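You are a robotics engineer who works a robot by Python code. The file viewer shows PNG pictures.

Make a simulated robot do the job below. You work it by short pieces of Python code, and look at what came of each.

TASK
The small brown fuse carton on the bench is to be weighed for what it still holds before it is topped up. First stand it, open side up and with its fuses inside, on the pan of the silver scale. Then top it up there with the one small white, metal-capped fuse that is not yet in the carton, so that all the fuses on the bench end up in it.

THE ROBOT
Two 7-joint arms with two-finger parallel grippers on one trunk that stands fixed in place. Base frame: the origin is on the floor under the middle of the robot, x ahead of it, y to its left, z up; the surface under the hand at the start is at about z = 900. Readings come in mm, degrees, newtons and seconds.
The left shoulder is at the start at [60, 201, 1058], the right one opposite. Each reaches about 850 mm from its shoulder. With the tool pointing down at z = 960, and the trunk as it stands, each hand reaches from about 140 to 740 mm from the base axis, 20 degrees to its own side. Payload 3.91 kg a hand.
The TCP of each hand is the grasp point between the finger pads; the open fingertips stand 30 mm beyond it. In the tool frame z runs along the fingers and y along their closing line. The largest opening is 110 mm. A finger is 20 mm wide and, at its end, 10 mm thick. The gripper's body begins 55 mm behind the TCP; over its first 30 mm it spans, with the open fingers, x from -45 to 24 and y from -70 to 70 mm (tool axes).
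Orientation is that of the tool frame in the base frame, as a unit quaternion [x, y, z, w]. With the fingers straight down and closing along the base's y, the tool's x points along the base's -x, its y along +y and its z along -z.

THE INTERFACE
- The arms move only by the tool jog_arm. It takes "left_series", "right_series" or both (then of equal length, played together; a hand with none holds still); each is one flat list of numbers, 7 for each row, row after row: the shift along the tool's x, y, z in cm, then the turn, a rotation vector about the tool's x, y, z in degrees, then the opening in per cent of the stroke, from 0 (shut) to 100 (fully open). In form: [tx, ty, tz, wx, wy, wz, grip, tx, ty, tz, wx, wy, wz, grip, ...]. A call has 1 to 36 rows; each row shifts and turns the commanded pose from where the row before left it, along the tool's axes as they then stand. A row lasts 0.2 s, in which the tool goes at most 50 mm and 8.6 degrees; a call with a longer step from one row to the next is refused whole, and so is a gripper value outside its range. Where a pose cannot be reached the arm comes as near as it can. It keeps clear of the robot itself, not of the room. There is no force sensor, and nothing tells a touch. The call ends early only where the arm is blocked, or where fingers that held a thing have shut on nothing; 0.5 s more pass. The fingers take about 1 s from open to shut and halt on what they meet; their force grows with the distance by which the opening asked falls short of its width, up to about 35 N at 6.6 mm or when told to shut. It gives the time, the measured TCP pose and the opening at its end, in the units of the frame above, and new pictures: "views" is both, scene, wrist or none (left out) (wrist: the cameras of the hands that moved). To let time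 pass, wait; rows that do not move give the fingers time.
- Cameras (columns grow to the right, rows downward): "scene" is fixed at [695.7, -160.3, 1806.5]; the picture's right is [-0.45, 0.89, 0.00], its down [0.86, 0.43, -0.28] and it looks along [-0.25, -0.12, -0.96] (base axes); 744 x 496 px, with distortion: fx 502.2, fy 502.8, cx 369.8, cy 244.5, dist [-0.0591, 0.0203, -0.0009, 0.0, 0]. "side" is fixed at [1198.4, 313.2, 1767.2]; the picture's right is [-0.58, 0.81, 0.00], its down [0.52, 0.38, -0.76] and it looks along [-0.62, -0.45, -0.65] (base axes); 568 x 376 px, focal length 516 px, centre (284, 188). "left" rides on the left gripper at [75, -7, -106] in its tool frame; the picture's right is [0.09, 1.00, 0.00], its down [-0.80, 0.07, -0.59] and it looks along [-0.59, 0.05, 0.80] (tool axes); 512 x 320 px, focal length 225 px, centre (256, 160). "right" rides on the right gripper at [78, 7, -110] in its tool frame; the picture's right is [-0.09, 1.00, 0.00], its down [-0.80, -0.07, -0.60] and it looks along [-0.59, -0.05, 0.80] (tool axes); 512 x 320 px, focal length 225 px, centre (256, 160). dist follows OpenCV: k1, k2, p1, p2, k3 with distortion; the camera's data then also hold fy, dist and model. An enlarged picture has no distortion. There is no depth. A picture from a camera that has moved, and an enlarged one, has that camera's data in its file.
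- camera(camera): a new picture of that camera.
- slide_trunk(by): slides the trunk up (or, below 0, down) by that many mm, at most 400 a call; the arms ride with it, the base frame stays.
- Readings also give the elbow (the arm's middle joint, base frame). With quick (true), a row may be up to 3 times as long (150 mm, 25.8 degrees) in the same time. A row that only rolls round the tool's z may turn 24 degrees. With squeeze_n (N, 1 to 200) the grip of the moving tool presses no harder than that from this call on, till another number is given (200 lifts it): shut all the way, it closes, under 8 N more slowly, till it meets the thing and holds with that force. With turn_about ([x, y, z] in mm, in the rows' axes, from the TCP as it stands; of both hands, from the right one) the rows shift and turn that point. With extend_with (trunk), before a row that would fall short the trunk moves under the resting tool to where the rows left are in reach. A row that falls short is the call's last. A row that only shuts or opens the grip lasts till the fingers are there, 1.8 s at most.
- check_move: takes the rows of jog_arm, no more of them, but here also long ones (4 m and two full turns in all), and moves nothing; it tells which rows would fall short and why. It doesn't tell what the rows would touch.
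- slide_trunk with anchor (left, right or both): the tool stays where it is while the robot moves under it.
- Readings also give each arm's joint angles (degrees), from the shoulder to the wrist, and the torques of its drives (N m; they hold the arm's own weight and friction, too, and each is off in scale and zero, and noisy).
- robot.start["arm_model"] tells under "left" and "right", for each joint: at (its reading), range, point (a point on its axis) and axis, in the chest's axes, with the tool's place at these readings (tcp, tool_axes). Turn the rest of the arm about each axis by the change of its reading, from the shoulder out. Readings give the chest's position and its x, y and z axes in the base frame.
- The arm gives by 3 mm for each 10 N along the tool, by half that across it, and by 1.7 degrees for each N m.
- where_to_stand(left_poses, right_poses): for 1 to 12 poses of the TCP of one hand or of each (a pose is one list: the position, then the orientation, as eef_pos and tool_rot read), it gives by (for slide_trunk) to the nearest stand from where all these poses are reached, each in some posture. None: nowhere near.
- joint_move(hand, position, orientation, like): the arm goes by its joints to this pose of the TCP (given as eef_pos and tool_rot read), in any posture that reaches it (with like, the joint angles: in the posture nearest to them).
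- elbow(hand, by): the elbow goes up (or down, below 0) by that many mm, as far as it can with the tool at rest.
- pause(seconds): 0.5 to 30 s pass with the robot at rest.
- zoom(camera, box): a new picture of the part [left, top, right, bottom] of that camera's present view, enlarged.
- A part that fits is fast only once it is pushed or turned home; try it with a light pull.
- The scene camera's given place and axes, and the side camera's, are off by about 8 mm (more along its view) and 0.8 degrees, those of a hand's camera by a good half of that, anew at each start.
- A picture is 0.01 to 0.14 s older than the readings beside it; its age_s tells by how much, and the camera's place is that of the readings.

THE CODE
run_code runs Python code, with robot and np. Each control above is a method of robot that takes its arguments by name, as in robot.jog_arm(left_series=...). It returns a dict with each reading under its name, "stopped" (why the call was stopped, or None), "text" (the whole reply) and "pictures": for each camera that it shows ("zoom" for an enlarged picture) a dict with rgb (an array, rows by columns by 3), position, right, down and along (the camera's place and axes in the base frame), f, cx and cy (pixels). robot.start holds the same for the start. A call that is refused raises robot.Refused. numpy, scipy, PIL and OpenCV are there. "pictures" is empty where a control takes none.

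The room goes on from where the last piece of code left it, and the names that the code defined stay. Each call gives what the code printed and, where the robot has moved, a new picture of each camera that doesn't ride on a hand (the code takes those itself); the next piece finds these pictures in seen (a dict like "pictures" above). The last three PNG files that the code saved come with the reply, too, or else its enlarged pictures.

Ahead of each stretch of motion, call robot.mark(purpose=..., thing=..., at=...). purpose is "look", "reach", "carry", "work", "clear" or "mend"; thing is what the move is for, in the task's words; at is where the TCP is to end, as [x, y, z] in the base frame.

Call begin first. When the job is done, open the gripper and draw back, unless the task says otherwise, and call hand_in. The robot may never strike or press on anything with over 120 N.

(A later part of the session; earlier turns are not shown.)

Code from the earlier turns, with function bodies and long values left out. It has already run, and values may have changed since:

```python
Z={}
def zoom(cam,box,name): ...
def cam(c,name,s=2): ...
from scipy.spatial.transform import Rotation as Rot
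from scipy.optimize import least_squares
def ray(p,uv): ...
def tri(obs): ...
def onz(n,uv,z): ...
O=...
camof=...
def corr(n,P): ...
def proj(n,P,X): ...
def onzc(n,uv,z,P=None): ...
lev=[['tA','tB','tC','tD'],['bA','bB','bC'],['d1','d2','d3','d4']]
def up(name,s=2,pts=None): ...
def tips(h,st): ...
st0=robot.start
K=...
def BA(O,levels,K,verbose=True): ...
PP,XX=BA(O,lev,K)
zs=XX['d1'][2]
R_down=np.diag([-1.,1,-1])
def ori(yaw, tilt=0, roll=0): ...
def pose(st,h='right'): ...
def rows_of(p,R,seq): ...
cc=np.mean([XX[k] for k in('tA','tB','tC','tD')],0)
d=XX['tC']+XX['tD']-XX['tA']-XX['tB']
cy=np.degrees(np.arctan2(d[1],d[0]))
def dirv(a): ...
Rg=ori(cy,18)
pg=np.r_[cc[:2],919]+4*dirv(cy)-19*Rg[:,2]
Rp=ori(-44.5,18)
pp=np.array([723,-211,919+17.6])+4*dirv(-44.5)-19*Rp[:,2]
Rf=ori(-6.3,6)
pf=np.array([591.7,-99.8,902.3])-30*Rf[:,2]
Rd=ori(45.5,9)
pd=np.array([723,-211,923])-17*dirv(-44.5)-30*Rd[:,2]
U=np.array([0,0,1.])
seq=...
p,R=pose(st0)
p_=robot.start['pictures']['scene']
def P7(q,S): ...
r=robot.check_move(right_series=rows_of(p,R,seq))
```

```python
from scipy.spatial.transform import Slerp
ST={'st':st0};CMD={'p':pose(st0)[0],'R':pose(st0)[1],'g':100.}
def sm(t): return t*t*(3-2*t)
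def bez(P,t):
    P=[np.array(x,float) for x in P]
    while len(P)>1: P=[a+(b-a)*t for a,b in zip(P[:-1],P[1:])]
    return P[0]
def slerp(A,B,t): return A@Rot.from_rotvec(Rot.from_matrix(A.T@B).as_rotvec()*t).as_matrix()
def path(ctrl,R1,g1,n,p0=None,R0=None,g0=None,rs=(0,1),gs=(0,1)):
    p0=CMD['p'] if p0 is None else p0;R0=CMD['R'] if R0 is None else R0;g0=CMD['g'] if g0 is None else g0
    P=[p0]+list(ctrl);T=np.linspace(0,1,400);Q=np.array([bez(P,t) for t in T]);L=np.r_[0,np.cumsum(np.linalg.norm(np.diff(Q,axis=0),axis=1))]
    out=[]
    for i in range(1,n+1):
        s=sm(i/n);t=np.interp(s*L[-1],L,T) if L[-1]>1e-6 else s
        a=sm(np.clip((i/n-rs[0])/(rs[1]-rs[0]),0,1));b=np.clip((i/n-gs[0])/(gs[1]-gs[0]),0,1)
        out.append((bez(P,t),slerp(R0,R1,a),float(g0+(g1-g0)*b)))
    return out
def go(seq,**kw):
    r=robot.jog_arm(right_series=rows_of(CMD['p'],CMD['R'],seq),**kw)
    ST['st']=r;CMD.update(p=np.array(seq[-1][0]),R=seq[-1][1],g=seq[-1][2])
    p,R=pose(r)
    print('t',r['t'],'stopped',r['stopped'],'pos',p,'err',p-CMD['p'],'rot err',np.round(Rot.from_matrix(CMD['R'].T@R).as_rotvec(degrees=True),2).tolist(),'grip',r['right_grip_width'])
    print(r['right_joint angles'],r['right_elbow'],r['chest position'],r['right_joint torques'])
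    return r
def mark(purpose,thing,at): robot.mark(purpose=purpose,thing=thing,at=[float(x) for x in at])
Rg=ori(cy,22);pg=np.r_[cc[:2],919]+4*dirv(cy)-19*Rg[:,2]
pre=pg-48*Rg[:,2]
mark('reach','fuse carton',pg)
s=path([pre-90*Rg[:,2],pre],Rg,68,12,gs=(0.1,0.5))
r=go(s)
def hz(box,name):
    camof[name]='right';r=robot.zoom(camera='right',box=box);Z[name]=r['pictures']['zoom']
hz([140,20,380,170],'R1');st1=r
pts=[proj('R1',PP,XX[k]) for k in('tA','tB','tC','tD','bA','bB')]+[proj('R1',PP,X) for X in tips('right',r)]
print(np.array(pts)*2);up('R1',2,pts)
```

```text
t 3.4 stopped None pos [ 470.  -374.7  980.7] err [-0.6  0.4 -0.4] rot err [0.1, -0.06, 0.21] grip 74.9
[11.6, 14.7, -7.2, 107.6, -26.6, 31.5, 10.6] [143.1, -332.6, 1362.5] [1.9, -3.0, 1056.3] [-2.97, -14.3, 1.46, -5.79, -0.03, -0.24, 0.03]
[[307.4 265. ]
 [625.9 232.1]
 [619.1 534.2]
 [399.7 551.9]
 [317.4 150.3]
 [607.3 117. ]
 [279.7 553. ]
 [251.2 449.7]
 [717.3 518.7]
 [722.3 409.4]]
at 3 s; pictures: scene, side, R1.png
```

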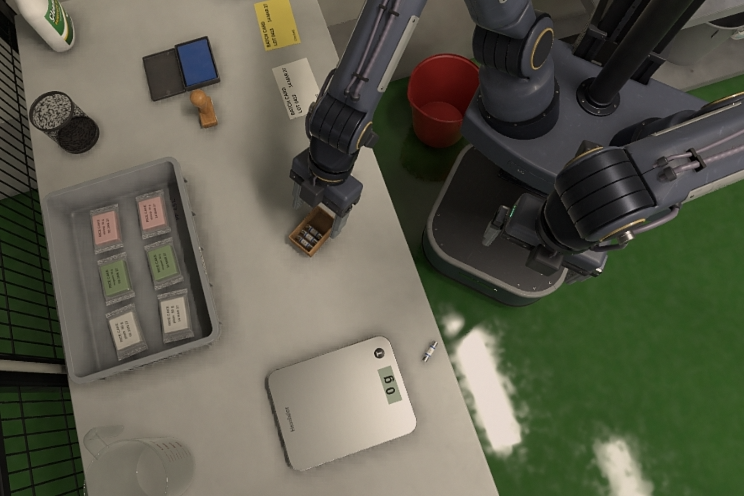

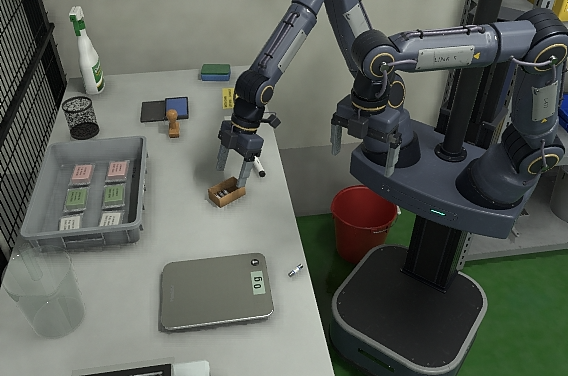

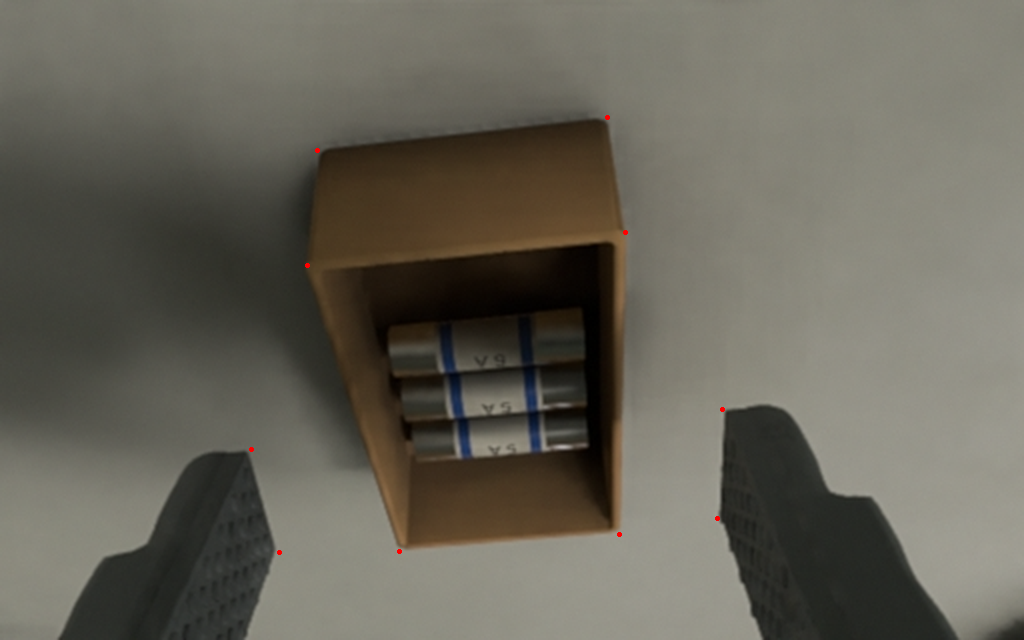

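```python
for k,uv in dict(tA=(307,263),tB=(627,232),tC=(621,531),tD=(400,549),bA=(319,150),bB=(607,118)).items(): O[k].append(('R1',(uv[0]/2,uv[1]/2)))
PP,XX=BA(O,lev,K)
cc=np.mean([XX[k] for k in('tA','tB','tC','tD')],0);d=XX['tC']+XX['tD']-XX['tA']-XX['tB'];print(cc,np.degrees(np.arctan2(d[1],d[0])))
pg=np.r_[cc[:2],919]+4*dirv(cy)-19*Rg[:,2]
s=path([pg],Rg,68,5)+[(pg,Rg,0)]
r=go(s,squeeze_n=10);stg=r
hz([140,20,380,170],'R2')
pts=[proj('R2',PP,XX[k]) for k in('tA','tB','tC','tD','bA','bB')];up('R2',2,pts)
_=zoom('side',[182,152,272,212],'g_side')
```

```text
cost 33.582847134289175 [29.9  9.5]
[[-2.36, -7.97, 18.93, -0.53, -0.01, 0.3], [-5.8, 3.99, 3.55, -0.17, -0.09, -0.39], [2.63, -1.63, -12.83, -0.04, -0.41, -0.31], [2.25, -1.97, 1.3, 0.11, -0.72, 0.28]]
[ 1.2 -0.1  0.5 -1.2 -2.3 -2.4  1.   0.7  1.   0.8 -2.  -1.7  1.6  1.7  0.9  2.  -2.6 -0.9  0.3  0.2 -0.  -0.5 -0.   0.3  0.4 -0.7  0.  -0.3  0.8
  1.1 -0.3 -0.4  0.1 -0.4]
tA [ 447.6 -394.8  929.7] [0.5 0.4 0.8] [1.8 0.8 1.1 1.4 0.5]
tB [ 458.4 -347.3  929.8] [0.5 0.3 0.8] [1.8 1.9 2.5 1.  0.5]
tC [ 534.7 -364.7  929.8] [0.6 0.4 0.8] [1.8 1.3 0.6 0.9 1.2]
tD [ 524.1 -412.2  929.6] [0.6 0.4 0.8] [0.7 1.2 0.1 0.3 0.8]
bA [ 447.7 -395.2  900.5] [0.6 0.5 0.9] [0.9 0.7 0.3]
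bB [ 458.4 -347.4  900.5] [0.6 0.4 0.9] [0.8 0.2 0.6 0.2 0.7]
bC [ 534.5 -365.   900.4] [0.7 0.5 0.9] [0.2 0.6 1. ]
fuse [591.8 -99.6 904.1] [0.8 0.4 1. ] [0.6 0.5 0.4]
T [ 634.5 -176.9  918.7] [0.8 0.4 0.9] [0.7 0.7 0.7 0.3]
d1 [ 660.4 -167.3  917.5] [0.9 0.5 0.9] [0.6 0.4 0.8 1.3]
d2 [ 644.  -150.5  917.4] [0.9 0.5 0.9] [0.4 0.6 0.8 0.6]
d3 [ 686.3 -108.5  917.3] [1.  0.5 0.9] [0.7 1.2 0.6]
d4 [ 703.  -125.2  917.3] [1.  0.5 0.9] [0.8 0.8 0.5 0.7]
[ 491.2 -379.8  929.7] -12.867462710244796
t 7.1 stopped None pos [ 488.  -377.4  938.4] err [-0.2  1.7  1.8] rot err [0.17, -0.07, -0.04] grip 49.5
[12.1, 22.3, -8.9, 105.9, -27.9, 25.2, 12.1] [182.1, -333.3, 1341.8] [2.0, -3.0, 1056.3] [-3.42, -15.0, 1.11, -5.67, -0.06, -0.3, 0.05]
g_side (376, 568, 3) {'position': array([1198.4,  313.2, 1767.2]), 'right': array([-0.6,  0.8,  0. ]), 'down': array([ 0.5,  0.4, -0.8]), 'along': array([-0.6, -0.4, -0.6]), 'f': 3236.9, 'cx': 641.2, 'cy': 225.6, 'age_s': 0.094}
at 7 s; pictures: scene, side, R2.png, g_side.png
```

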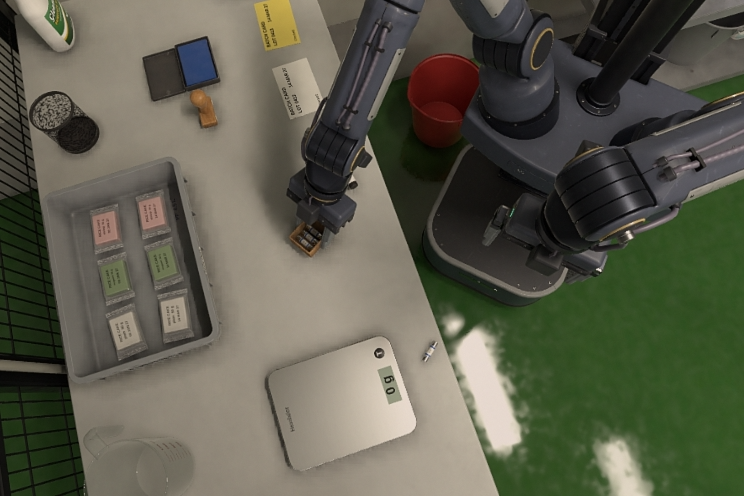

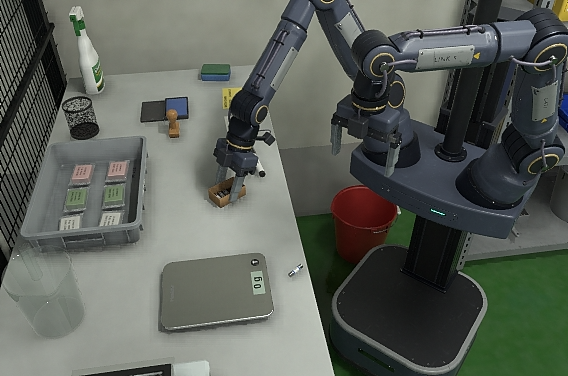

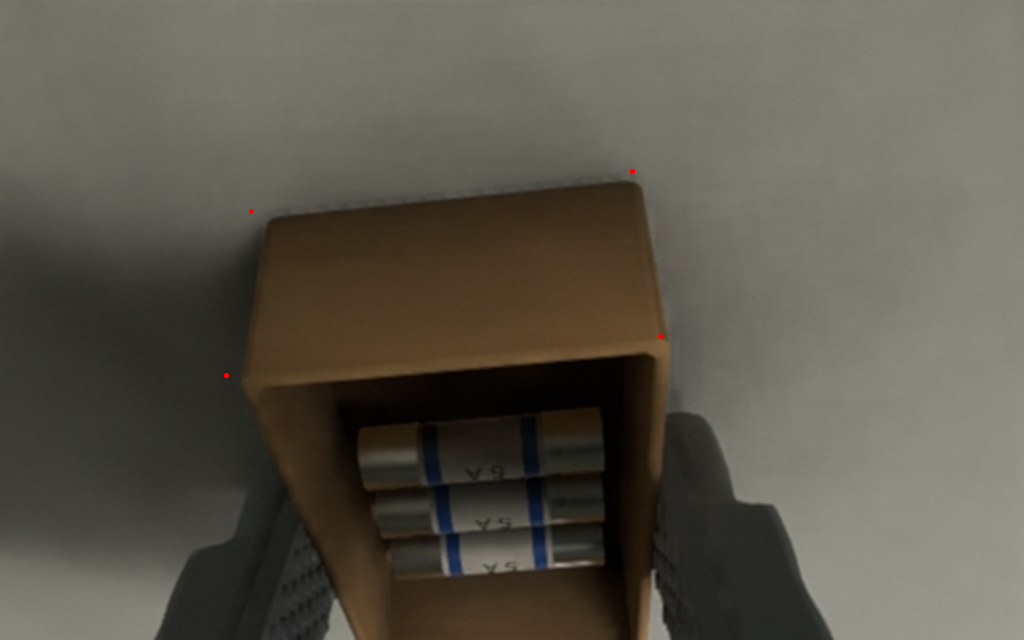

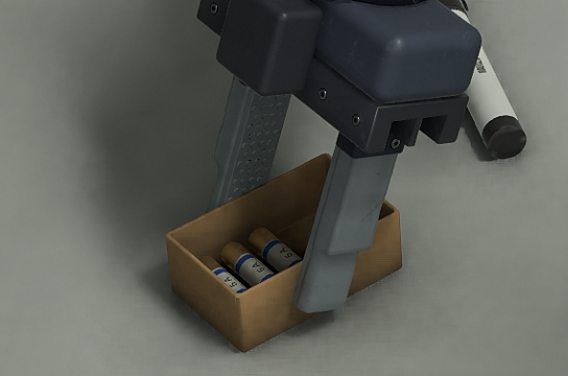

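```python
def sync():
    p,R=pose(ST['st']);CMD.update(p=p,R=R)
sync()
cplace=np.array([718.,-212,0]);yp=-44.5
Rp=ori(yp,22);pp=cplace-3.65*dirv(yp)+U*(938.4+17.6)
n=16
s=path([CMD['p']+85*U,pp+65*U,pp+7*U],Rp,0,n,rs=(0.15,0.9))
s2=[]
for i,(q,S,g) in enumerate(s):
    t=(i+1)/n;a=2.5*sm(np.clip((t-0.06)/0.17,0,1))*sm(np.clip((1-t)/0.35,0,1))
    s2.append((q,S@Rot.from_euler('y',a,degrees=True).as_matrix(),g))
print(np.array([q for q,_,_ in s2]));print(np.degrees(np.arccos(-s2[6][1][2,2])))
c=robot.check_move(right_series=rows_of(CMD['p'],CMD['R'],s2))['text'];print(c)
if c.startswith('every'):
    mark('carry','fuse carton',pp)
    r=go(s2)
    hz([140,20,380,170],'R3');up('R3')
    zoom('side',[145,230,295,330],'p_side');zoom('scene',[230,325,460,479],'p_scene')
    camof.update(p_side='side',p_scene='scene')
```

```text
[[ 488.1 -377.3  942. ]
 [ 490.1 -375.8  952. ]
 [ 497.1 -370.7  965.4]
 [ 510.2 -361.   978.1]
 [ 528.1 -347.8  988.5]
 [ 549.3 -332.1  996.1]
 [ 572.6 -314.9 1001.3]
 [ 596.8 -297.  1004. ]
 [ 621.2 -279.  1004.6]
 [ 644.7 -261.6 1003. ]
 [ 666.6 -245.5  999.3]
 [ 685.8 -231.3  993.4]
 [ 701.2 -219.9  985.5]
 [ 711.4 -212.4  975.7]
 [ 715.1 -209.7  966.6]
 [ 715.4 -209.4  963. ]]
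19.560893041464784
every row is in reach
t 10.8 stopped None pos [ 715.9 -209.9  961.4] err [ 0.5 -0.5 -1.6] rot err [0.3, 0.21, -0.04] grip 49.5
[-12.3, 63.7, -15.2, 41.3, -25.3, 65.0, 57.4] [358.0, -192.0, 1221.2] [2.6, 0.1, 1057.3] [-6.22, -27.21, 0.03, -7.59, -0.26, -0.23, 0.01]
p_side (376, 568, 3) {'position': array([1198.4,  313.2, 1767.2]), 'right': array([-0.6,  0.8,  0. ]), 'down': array([ 0.5,  0.4, -0.8]), 'along': array([-0.6, -0.4, -0.6]), 'f': 1942.1, 'cx': 524.6, 'cy': -157.9, 'age_s': 0.123}
p_scene (500, 744, 3) {'position': array([ 695.7, -160.3, 1806.5]), 'right': array([-0.4,  0.9,  0. ]), 'down': array([ 0.9,  0.4, -0.3]), 'along': array([-0.2, -0.1, -1. ]), 'f': 1592.0, 'cx': 452.2, 'cy': -255.6, 'age_s': 0.099}
at 11 s; pictures: scene, side, R3.png, p_side.png, p_scene.png
```

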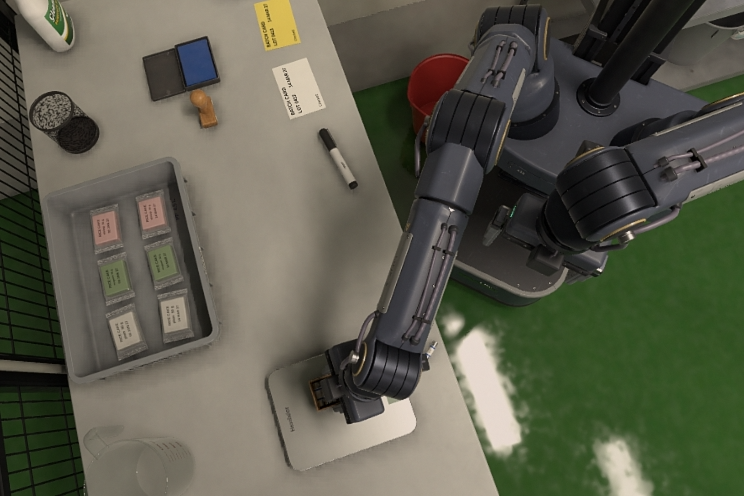

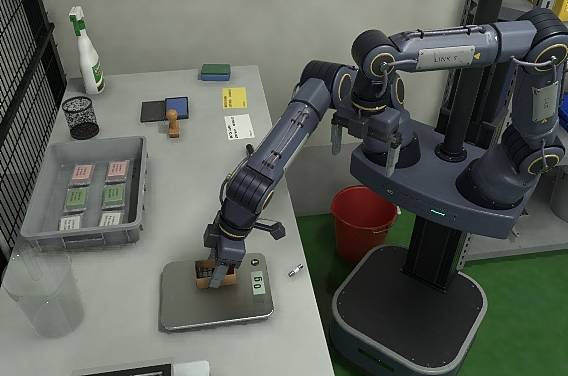

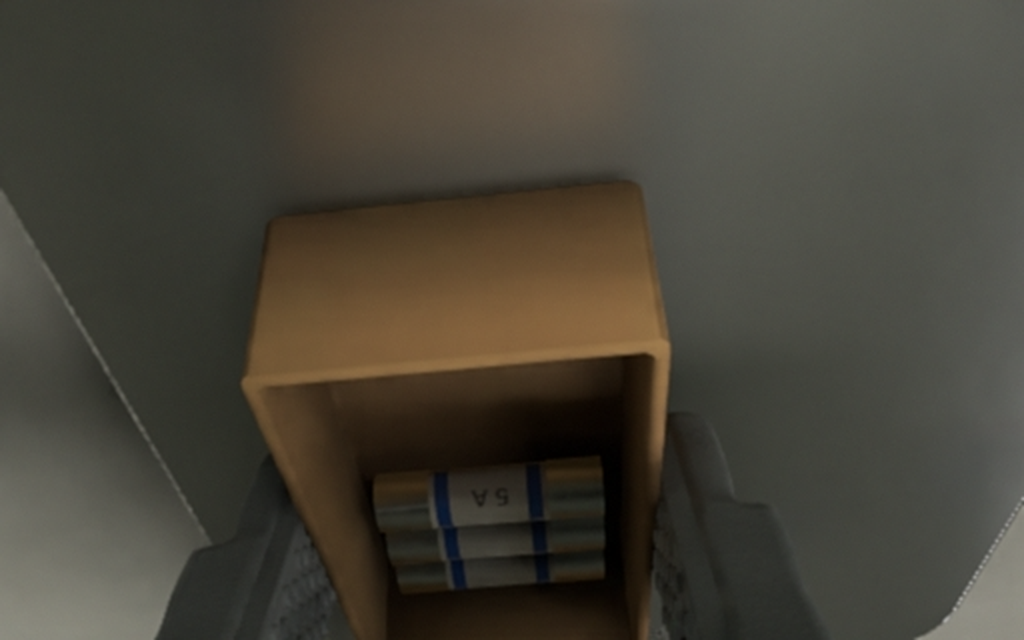

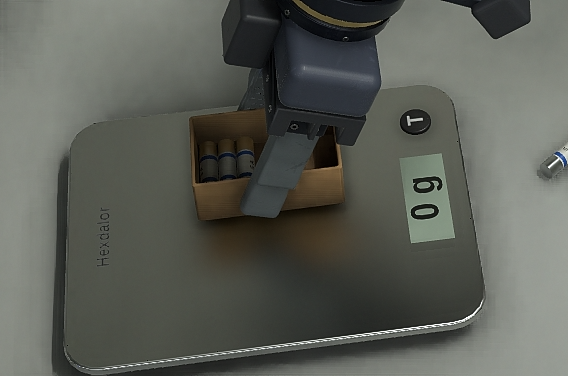

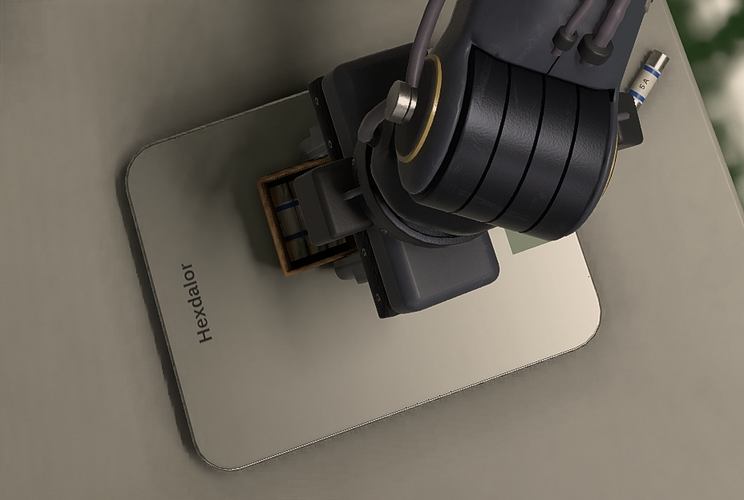

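```python
r=go(path([CMD['p']-5.8*U],CMD['R'],0,3))
_=zoom('side',[182,245,282,311],'p_side')
```

```text
t 11.7 stopped None pos [ 714.5 -209.4  956.7] err [-0.9  0.  -0.5] rot err [0.3, 0.21, -0.04] grip 49.5
[-12.3, 64.0, -15.3, 42.0, -25.4, 64.1, 57.8] [355.3, -191.2, 1218.7] [2.6, 0.1, 1057.3] [-6.23, -26.45, 0.12, -7.66, -0.2, -0.16, 0.01]
p_side (376, 568, 3) {'position': array([1198.4,  313.2, 1767.2]), 'right': array([-0.6,  0.8,  0. ]), 'down': array([ 0.5,  0.4, -0.8]), 'along': array([-0.6, -0.4, -0.6]), 'f': 2933.9, 'cx': 579.4, 'cy': -323.2, 'age_s': 0.093}
at 12 s; pictures: scene, side, p_side.png
```

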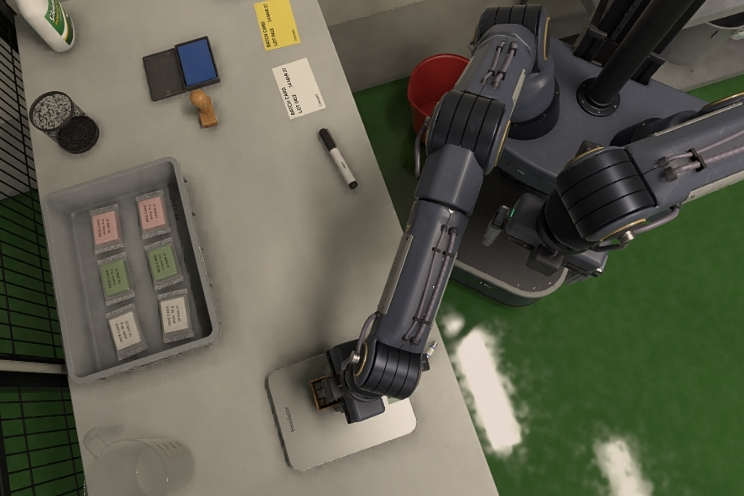

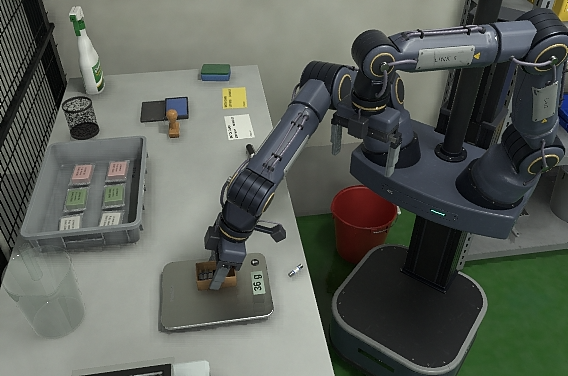

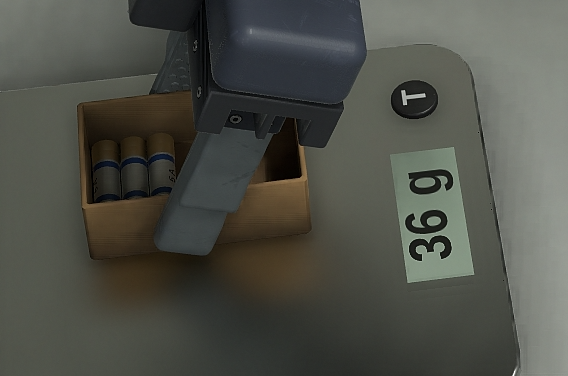

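```python
for n,a,b in [('f_scene',(404,196),(335,313)),('f_side',(325,160),(250,224)),('f_left',(289,36),(278,111))]:
    A=onzc(n,a,905);B=onzc(n,b,905);d=B-A;print(n,(A+B)/2,np.linalg.norm(d),np.degrees(np.arctan2(d[1],d[0])))
fy=-6.3;fc=np.array([591.6,-99.7,905.2])
Rf=ori(fy,6);pf=np.r_[fc[:2],902.5]-30*Rf[:,2];pref=pf-32*Rf[:,2]
p0=CMD['p'];R0=CMD['R']
s=path([p0-75*R0[:,2],pref+65*U,pref],Rf,26,13,g0=64,rs=(0.25,0.95),gs=(0.4,0.75))
print(np.array([np.r_[q+30*S[:,2],g] for q,S,g in s]))
print(robot.check_move(right_series=rows_of(p0,R0,s+[(pf,Rf,26),(pf+60*U,Rf,26)]))['text'])
# forearm clearance from the left hand, for the elbow's present swivel and others
sh=np.array([60.5,-201,1057.])
def elb(w,sw):
    d=w-sh;L=np.linalg.norm(d);a=(338**2-312**2+L*L)/(2*L);h=np.sqrt(338**2-a*a);d/=L
    u=U-d*d[2];u/=np.linalg.norm(u);v=np.cross(d,u);return sh+a*d+h*(np.cos(np.radians(sw))*u+np.sin(np.radians(sw))*v)
print([ (sw,elb(p0-205*R0[:,2],sw)) for sw in (0,10)])
Lp=np.array([[444,-112,1128],[444,-118,1170],[444,-120,1215],[468,-117,1215],[468,-110,1260],[420,-117,1215],[420,-110,1260],[368,-70,1264]])
for q in (pref,pf):
  w=q-205*Rf[:,2]
  for sw in (0,10,20,30,40):
    e=elb(w,sw);T=np.linspace(0,1,50)[:,None];F=e+(w-e)*T
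    print(sw,e,round(np.min(np.linalg.norm(F[:,None]-Lp[None],axis=2))))
```

```text
f_scene [591.4 -99.9 905. ] 38.17000389770242 -5.955596207210187
f_side [592.3 -99.  905. ] 38.90680341120192 -6.498722494885798
f_left [591.8 -99.9 905. ] 37.66374687272676 -7.073005901540181
[[ 722.4 -216.3  932.7   64. ]
 [ 718.7 -212.9  941.4   64. ]
 [ 711.4 -206.3  953.2   64. ]
 [ 699.8 -196.1  965.    64. ]
 [ 684.3 -182.3  974.5   64. ]
 [ 666.2 -166.2  980.5   57.3]
 [ 646.8 -149.2  982.4   49. ]
 [ 627.5 -132.5  979.8   40.6]
 [ 610.3 -117.8  972.5   32.3]
 [ 597.4 -106.9  960.9   26. ]
 [ 590.5 -101.1  947.8   26. ]
 [ 588.4  -99.5  937.9   26. ]
 [ 588.3  -99.3  934.3   26. ]]
every row is in reach
[(0, array([ 357.4, -178.5, 1217. ])), (10, array([ 359.1, -198.3, 1215.3]))]
0 [ 288.1 -153.8 1302.4] 1
10 [ 295.4 -186.1 1299.5] 11
20 [ 303.7 -217.2 1291.1] 23
30 [ 312.8 -246.1 1277.4] 34
40 [ 322.2 -272.  1258.7] 44
0 [ 300.9 -151.7 1289.4] 8
10 [ 308.1 -184.3 1286.5] 20
20 [ 315.9 -215.8 1277.9] 35
30 [ 324.1 -245.2 1263.9] 48
40 [ 332.5 -271.5 1244.9] 57
at 12 s; pictures: scene, side
```

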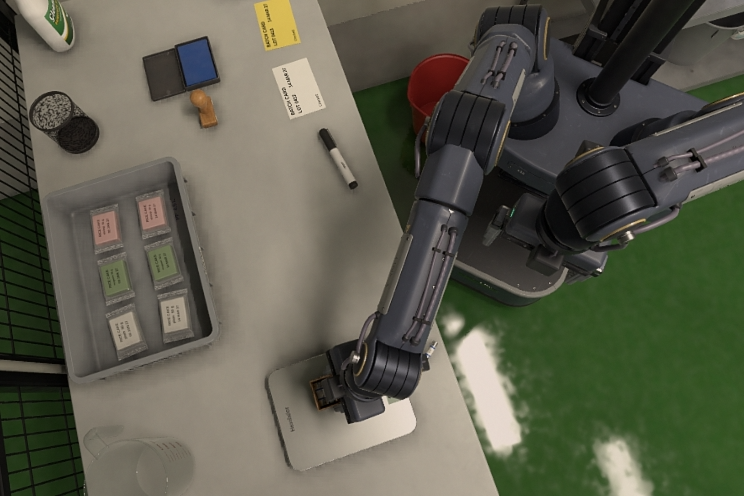

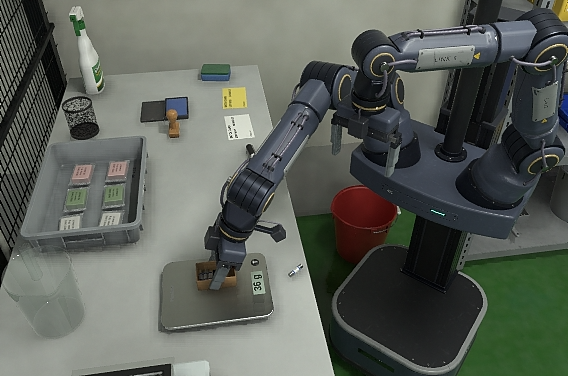

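```python
q=p0-45*R0[:,2]
s=[(p0,R0,64.)]+path([q],R0,64,5,g0=64)
pl,Rl=pose(ST['st'],'left')
sl=[(pl,Rl,100.)]+path([pl+[0,120,0]],Rl,100,5,p0=pl,R0=Rl,g0=100)
L=rows_of(pl,Rl,sl)
c=robot.check_move(left_series=L,right_series=rows_of(p0,R0,s))['text'];print(c)
if c.startswith('every'):
    mark('clear','fuse carton',q)
    r=go(s,left_series=L);print(r['left_eef_pos'])
    hz([140,20,380,170],'R4');up('R4')
    _=zoom('side',[182,245,282,311],'p_side')
```

```text
every row is in reach
t 14.3 stopped None pos [ 704.4 -195.6  998.3] err [ 1.   2.  -0.6] rot err [0.19, 0.25, -0.02] grip 70.5
[-15.2, 60.1, -15.5, 43.0, -25.3, 68.0, 57.9] [345.0, -186.9, 1242.0] [2.4, 0.5, 1057.3] [-5.89, -25.42, 0.06, -7.82, -0.24, -0.16, 0.01]
[443.3, 74.7, 1158.2]
p_side (376, 568, 3) {'position': array([1198.4,  313.2, 1767.2]), 'right': array([-0.6,  0.8,  0. ]), 'down': array([ 0.5,  0.4, -0.8]), 'along': array([-0.6, -0.4, -0.6]), 'f': 2933.9, 'cx': 579.4, 'cy': -323.2, 'age_s': 0.118}
at 14 s; pictures: scene, side, R4.png, p_side.png
```

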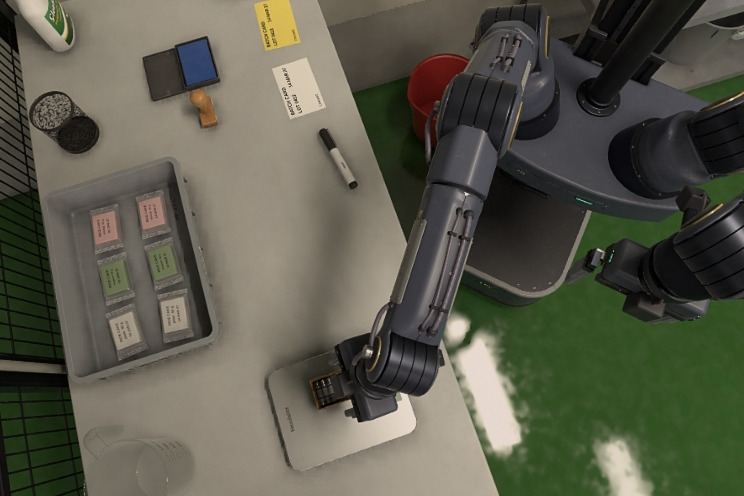

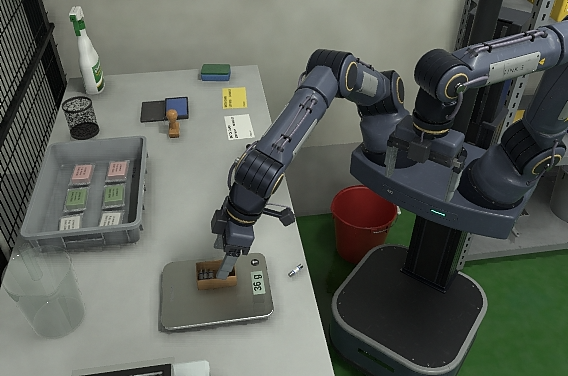

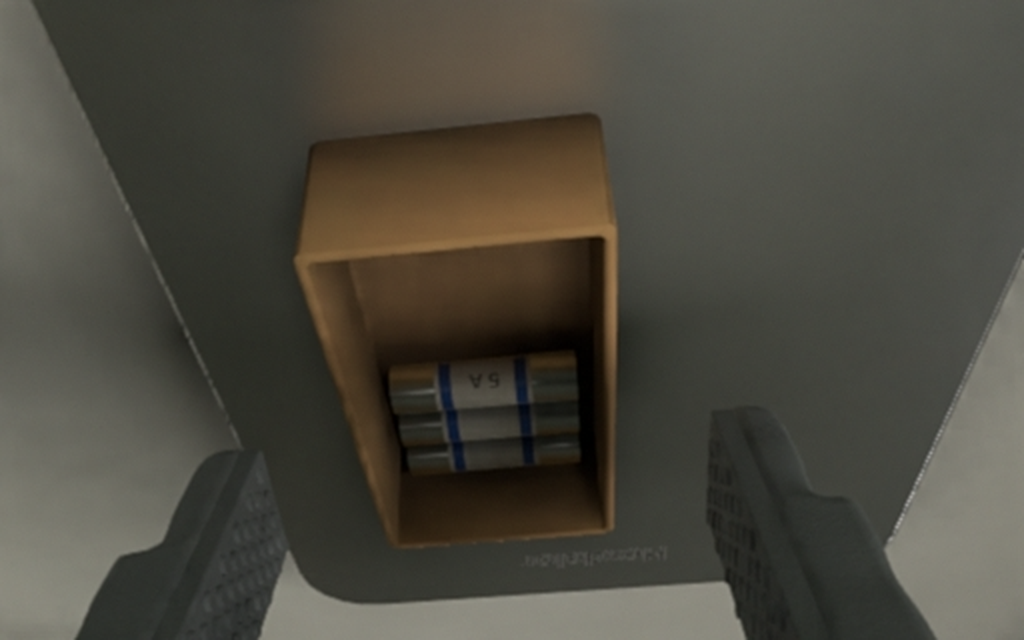

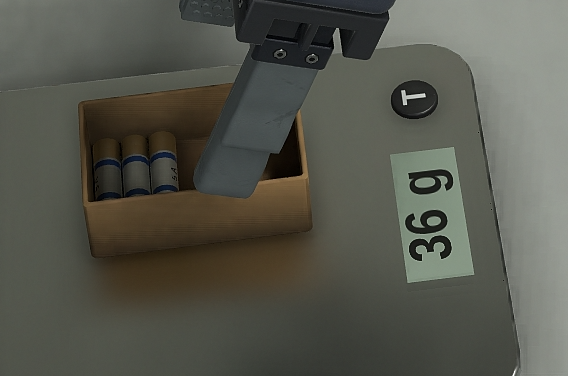

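```python
pref=pf-20*Rf[:,2]
s=path([CMD['p']+[-35,30,22],pref+62*U,pref],Rf,24,10,rs=(0.05,0.9),gs=(0.2,0.7))
print(np.array([np.r_[q+30*S[:,2],g] for q,S,g in s]))
c=robot.check_move(right_series=rows_of(CMD['p'],CMD['R'],s))['text'];print(c)
if c.startswith('every'):
    mark('reach','loose fuse',pf)
    r=go(s);st5=r
    hz([170,60,330,160],'R5')
    pts=[proj('R5',PP,fc+a*dirv(fy)) for a in(-19,0,19)]+[proj('R5',PP,X) for X in tips('right',r)]
    print(np.array(pts)*2);up('R5',2,pts)
    zoom('side',[250,235,340,295],'f2_side');zoom('scene',[285,345,385,412],'p_scene');camof['f2_side']='side'
    pts=[proj('f2_side',PP,fc+a*dirv(fy)) for a in(-19,0,19)]+[proj('f2_side',PP,X) for X in tips('right',r)];up('f2_side',2,pts);print(np.array(pts)*2)
```

```text
[[ 707.8 -202.4  973.1   64. ]
 [ 697.5 -193.1  977.2   64. ]
 [ 681.8 -179.   980.7   56. ]
 [ 662.1 -161.7  981.5   48. ]
 [ 640.6 -142.9  978.6   40. ]
 [ 619.7 -124.9  970.8   32. ]
 [ 602.6 -110.4  957.6   24. ]
 [ 592.6 -102.1  941.    24. ]
 [ 589.7  -99.6  927.5   24. ]
 [ 589.5  -99.5  922.4   24. ]]
every row is in reach
t 17.5 stopped None pos [587.1 -99.4 952.3] err [ 0.7 -0.3  0.1] rot err [-0.23, 0.04, -0.32] grip 31.7
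[-15.2, 48.9, -1.0, 72.8, -24.0, 59.7, 32.0] [305.3, -215.1, 1289.6] [2.3, 0.5, 1057.0] [-4.6, -22.18, 1.44, -6.77, -0.06, 0.04, 0.05]
[[526.1 248.5]
 [543.1 396. ]
 [557.8 522.9]
 [412.1 560.4]
 [382.3 402.2]
 [691.5 537.6]
 [683.2 375.4]]
f2_side (376, 568, 3) {'position': array([1198.4,  313.2, 1767.2]), 'right': array([-0.6,  0.8,  0. ]), 'down': array([ 0.5,  0.4, -0.8]), 'along': array([-0.6, -0.4, -0.6]), 'f': 3236.9, 'cx': 215.1, 'cy': -294.5, 'age_s': 0.095}
p_scene (500, 744, 3) {'position': array([ 695.7, -160.3, 1806.5]), 'right': array([-0.4,  0.9,  0. ]), 'down': array([ 0.9,  0.4, -0.3]), 'along': array([-0.2, -0.1, -1. ]), 'f': 3689.0, 'cx': 630.1, 'cy': -739.7, 'age_s': 0.104}
[[647.2 379. ]
 [575.  441. ]
 [501.3 504.3]
 [473.7 351.1]
 [550.2 294.3]
 [614.5 446.6]
 [690.5 388. ]]
at 18 s; pictures: scene, side, R5.png, p_scene.png, f2_side.png
```

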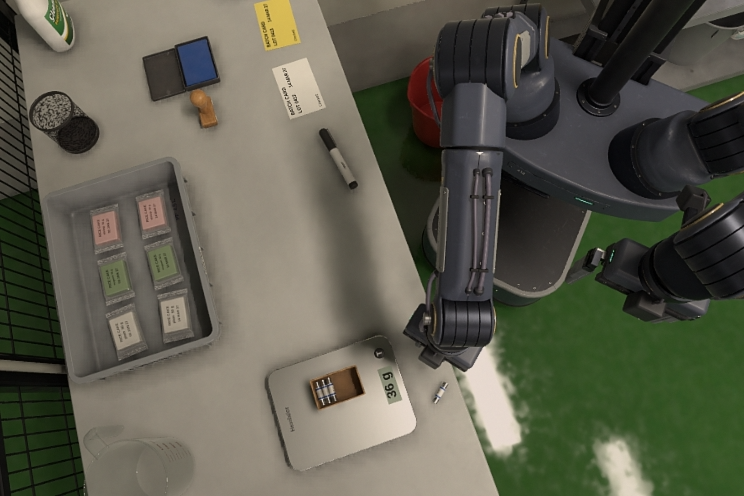

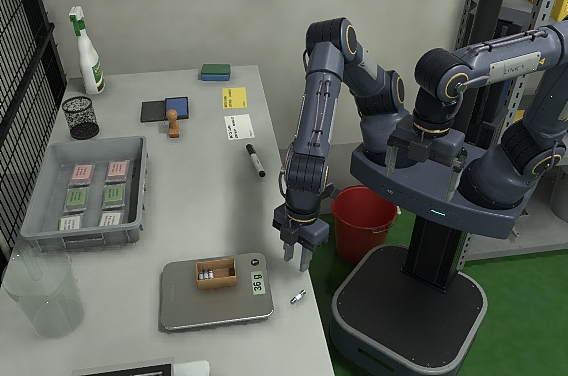

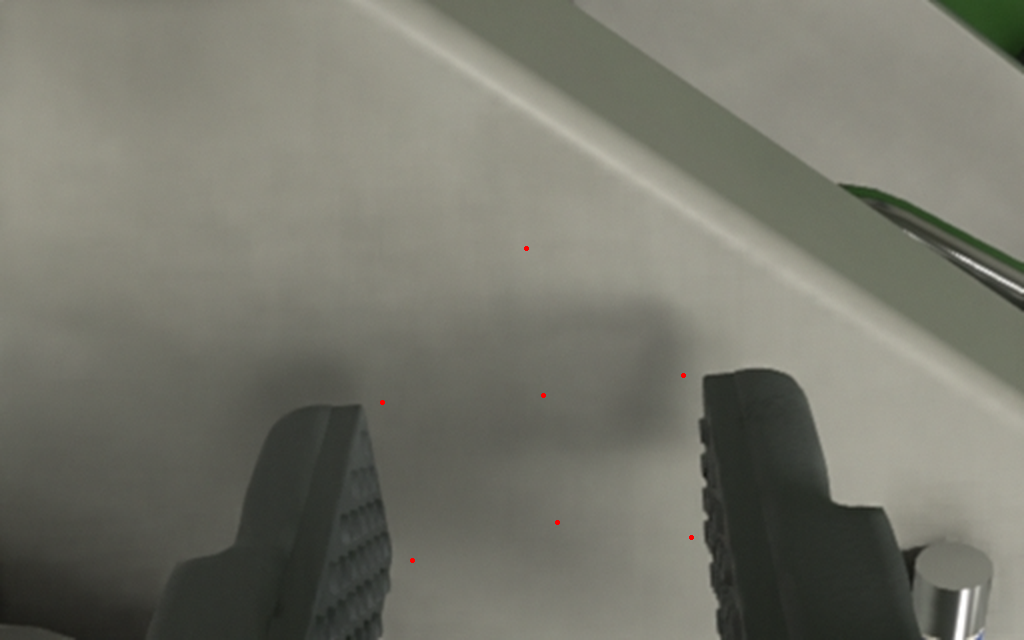

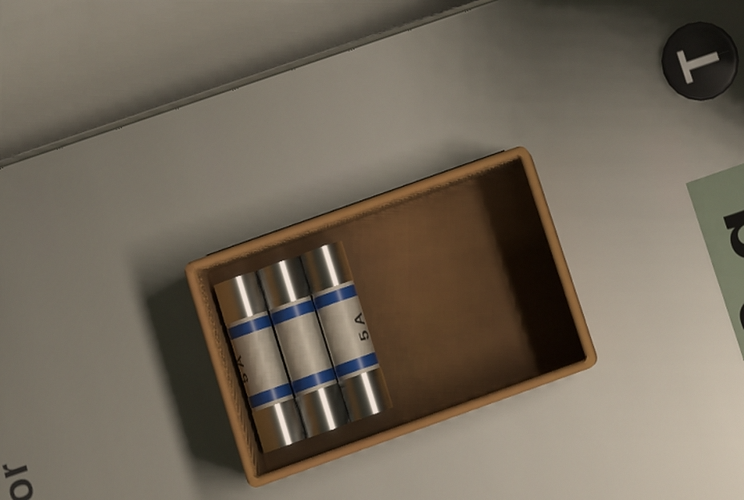

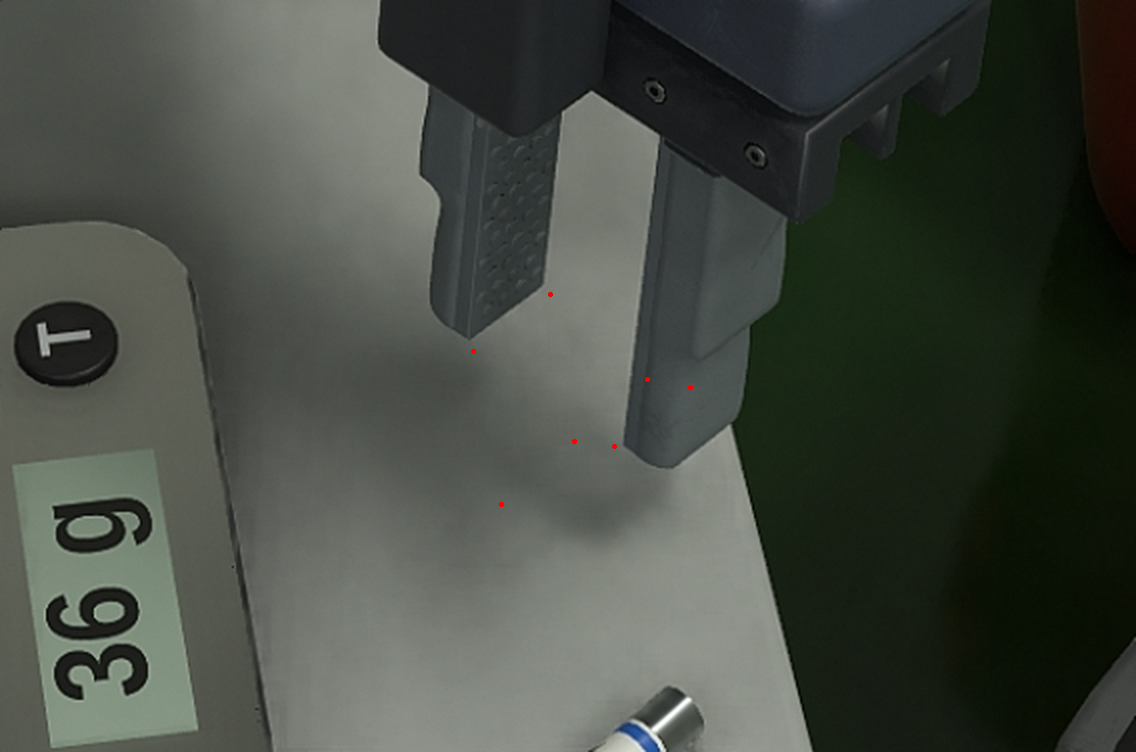

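```python
zoom('scene',[381,352,501,432],'f3_scene');zoom('side',[253,260,343,320],'f3_side');camof.update(f3_scene='scene',f3_side='side')
rr=robot.camera(camera='right');print(rr['text'])
hz([200,100,360,200],'R6');up('R6')
```

```text
f3_scene (500, 744, 3) {'position': array([ 695.7, -160.3, 1806.5]), 'right': array([-0.4,  0.9,  0. ]), 'down': array([ 0.9,  0.4, -0.3]), 'along': array([-0.2, -0.1, -1. ]), 'f': 3065.9, 'cx': -67.8, 'cy': -658.0, 'age_s': 0.104}
f3_side (376, 568, 3) {'position': array([1198.4,  313.2, 1767.2]), 'right': array([-0.6,  0.8,  0. ]), 'down': array([ 0.5,  0.4, -0.8]), 'along': array([-0.6, -0.4, -0.6]), 'f': 3236.9, 'cx': 196.3, 'cy': -451.2, 'age_s': 0.095}
taken
at 18 s; pictures: f3_scene.png, f3_side.png, R6.png
```

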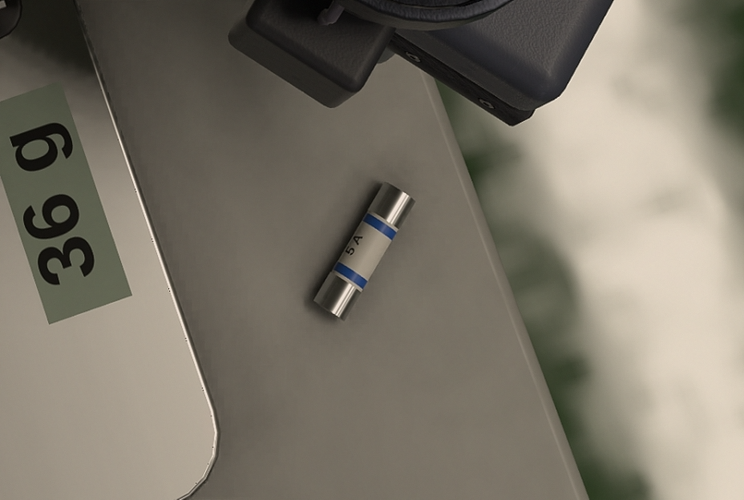

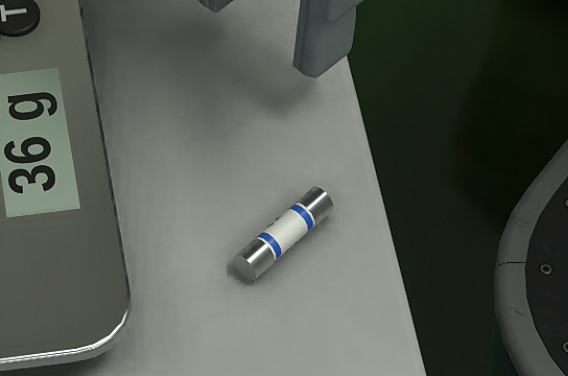

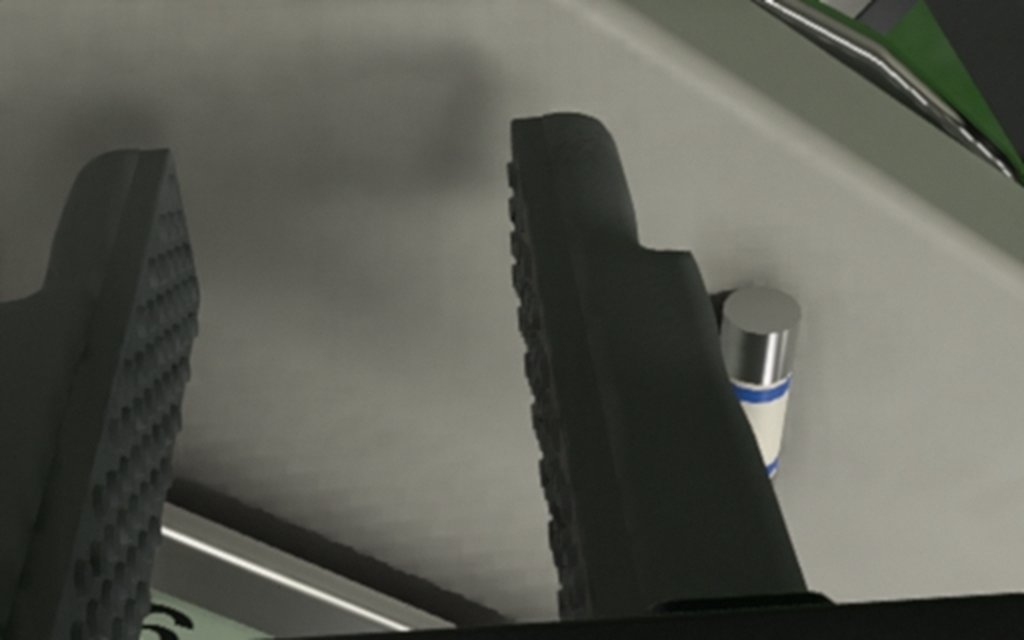

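```python
r=robot.pause(seconds=0.5);ST['st']=r;print(r['t'],r['right_eef_pos'],r['right_grip_width'])
for n,a,b in [('f3_scene',(398,190),(329,311)),('f3_side',(322,199),(245,269))]:
    A=onzc(n,a,905);B=onzc(n,b,905);d=B-A;print(n,A,(A+B)/2,np.linalg.norm(d),np.degrees(np.arctan2(d[1],d[0])))
print(onzc('R6',(381,155),905))
zoom('scene',[381,352,501,432],'f4_scene');camof['f4_scene']='scene'
hz([200,100,360,200],'R7');up('R7',2,[proj('R7',PP,X) for X in tips('right',r)])
```

```text
18.0 [587.3, -99.8, 952.5] 28.9
f3_scene [628.  -53.4 905. ] [646.9 -55.3 905. ] 38.0132640246017 -5.884085737185398
f3_side [628.6 -52.2 905. ] [647.6 -54.3 905. ] 38.345978165042304 -6.242391601431244
[628.4 -52.5 905. ]
f4_scene (500, 744, 3) {'position': array([ 695.7, -160.3, 1806.5]), 'right': array([-0.4,  0.9,  0. ]), 'down': array([ 0.9,  0.4, -0.3]), 'along': array([-0.2, -0.1, -1. ]), 'f': 3065.9, 'cx': -67.8, 'cy': -658.0, 'age_s': 0.116}
at 18 s; pictures: scene, side, f4_scene.png, R7.png
```

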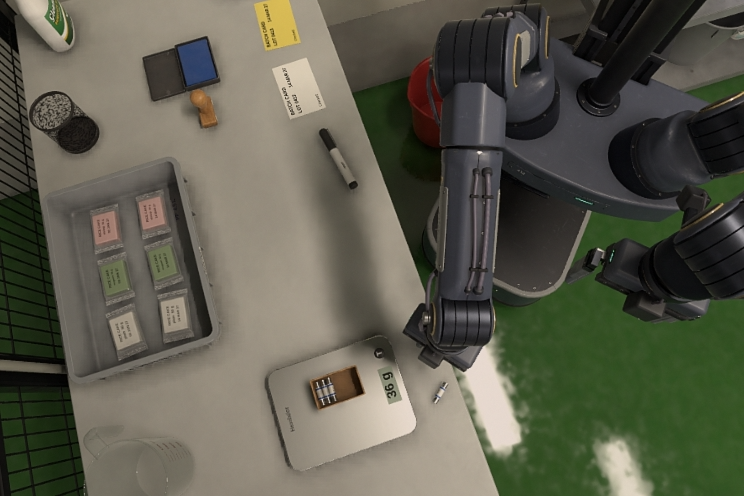

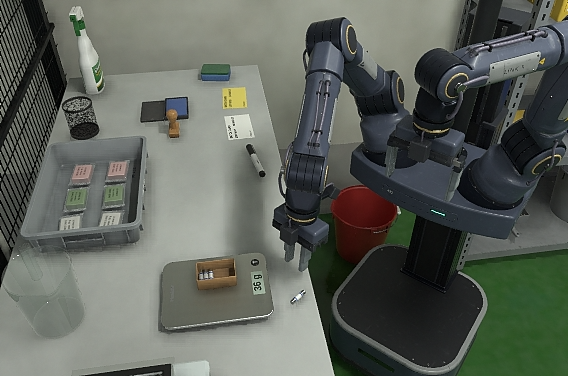

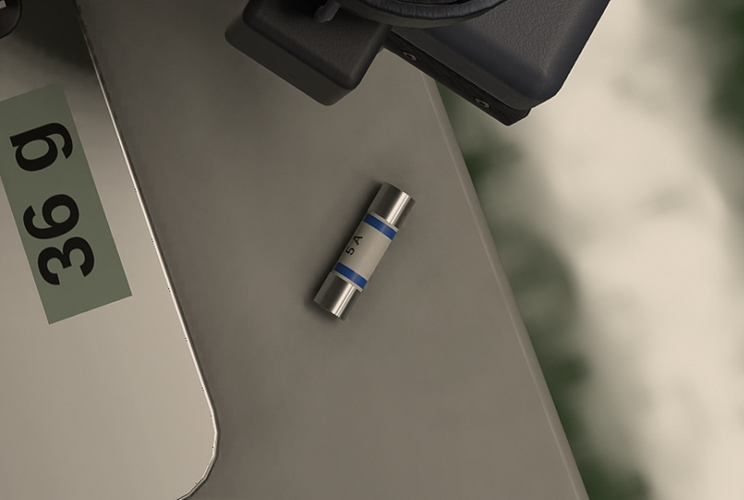

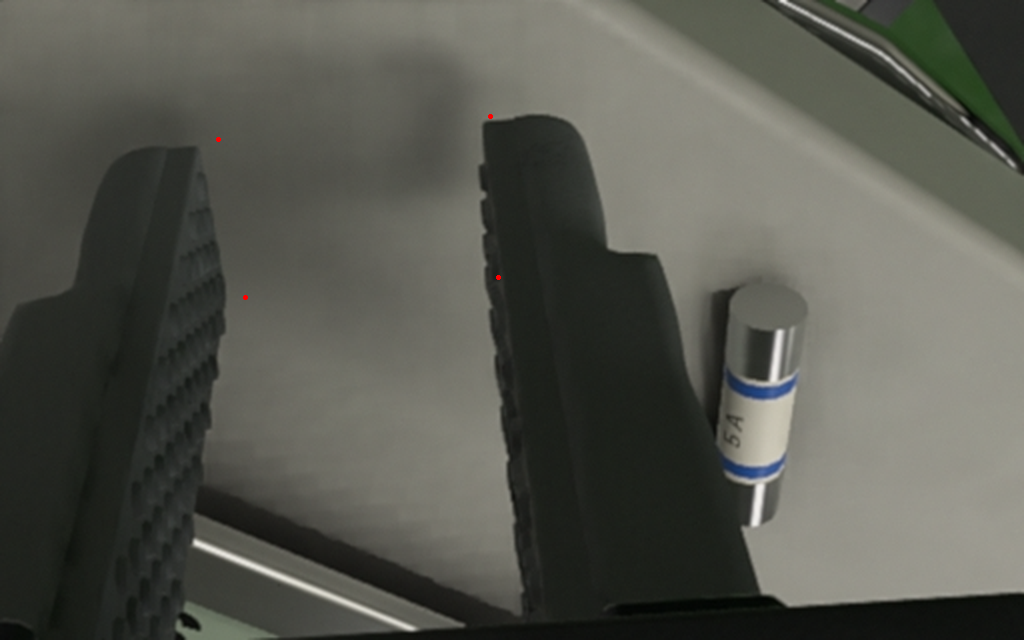

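```python
fy=-6.1;fc=np.array([647.2,-54.7,905.0])
Rf=ori(fy,6);pf=np.r_[fc[:2]+0.3*dirv(fy)[:2],902.4]-30*Rf[:,2]
s=path([pf+30*U+[-8,-6,0],pf+32*U,pf+22*U,pf],Rf,24,9)
print(np.array([np.r_[q+30*S[:,2],g] for q,S,g in s]))
c=robot.check_move(right_series=rows_of(CMD['p'],CMD['R'],s))['text'];print(c)
if c.startswith('every'):
    mark('reach','loose fuse',pf)
    r=go(s)
    hz([170,80,330,180],'R8')
    pts=[proj('R8',PP,fc+a*dirv(fy)) for a in(-19,0,19)]+[proj('R8',PP,X) for X in tips('right',r)]
    print(np.array(pts)*2);up('R8',2,pts)
    zoom('side',[253,260,343,320],'f4_side');camof['f4_side']='side'
    pts=[proj('f4_side',PP,fc+a*dirv(fy)) for a in(-19,0,19)]+[proj('f4_side',PP,X) for X in tips('right',r)];up('f4_side',2,pts);print(np.array(pts)*2)
```

```text
[[592.1 -97.5 922.9  24. ]
 [599.  -92.2 924.3  24. ]
 [608.9 -84.5 926.2  24. ]
 [620.7 -75.3 928.4  24. ]
 [633.3 -65.7 929.9  24. ]
 [644.6 -57.  926.5  24. ]
 [647.4 -54.8 914.5  24. ]
 [647.5 -54.7 905.7  24. ]
 [647.5 -54.7 902.4  24. ]]
every row is in reach
t 20.1 stopped None pos [643.1 -54.8 930.7] err [-1.3 -0.4 -1.5] rot err [-0.19, 0.38, -0.12] grip 25.8
[-16.8, 63.0, -0.5, 51.7, -22.7, 67.2, 30.8] [347.1, -170.9, 1233.2] [2.7, -0.3, 1057.9] [-5.58, -26.17, 1.05, -7.03, -0.01, -0.1, -0.01]
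[[520.3 208.2]
 [540.1 363.1]
 [556.9 494.6]
 [432.1 418.6]
 [403.9 260.2]
 [658.2 400.3]
 [647.5 238.7]]
f4_side (376, 568, 3) {'position': array([1198.4,  313.2, 1767.2]), 'right': array([-0.6,  0.8,  0. ]), 'down': array([ 0.5,  0.4, -0.8]), 'along': array([-0.6, -0.4, -0.6]), 'f': 3236.9, 'cx': 196.3, 'cy': -451.2, 'age_s': 0.104}
[[642.8 395.5]
 [567.5 464.2]
 [490.7 534.4]
 [470.5 464.6]
 [549.7 400.2]
 [589.8 550.6]
 [668.5 484.4]]
at 20 s; pictures: scene, side, R8.png, f4_side.png
```

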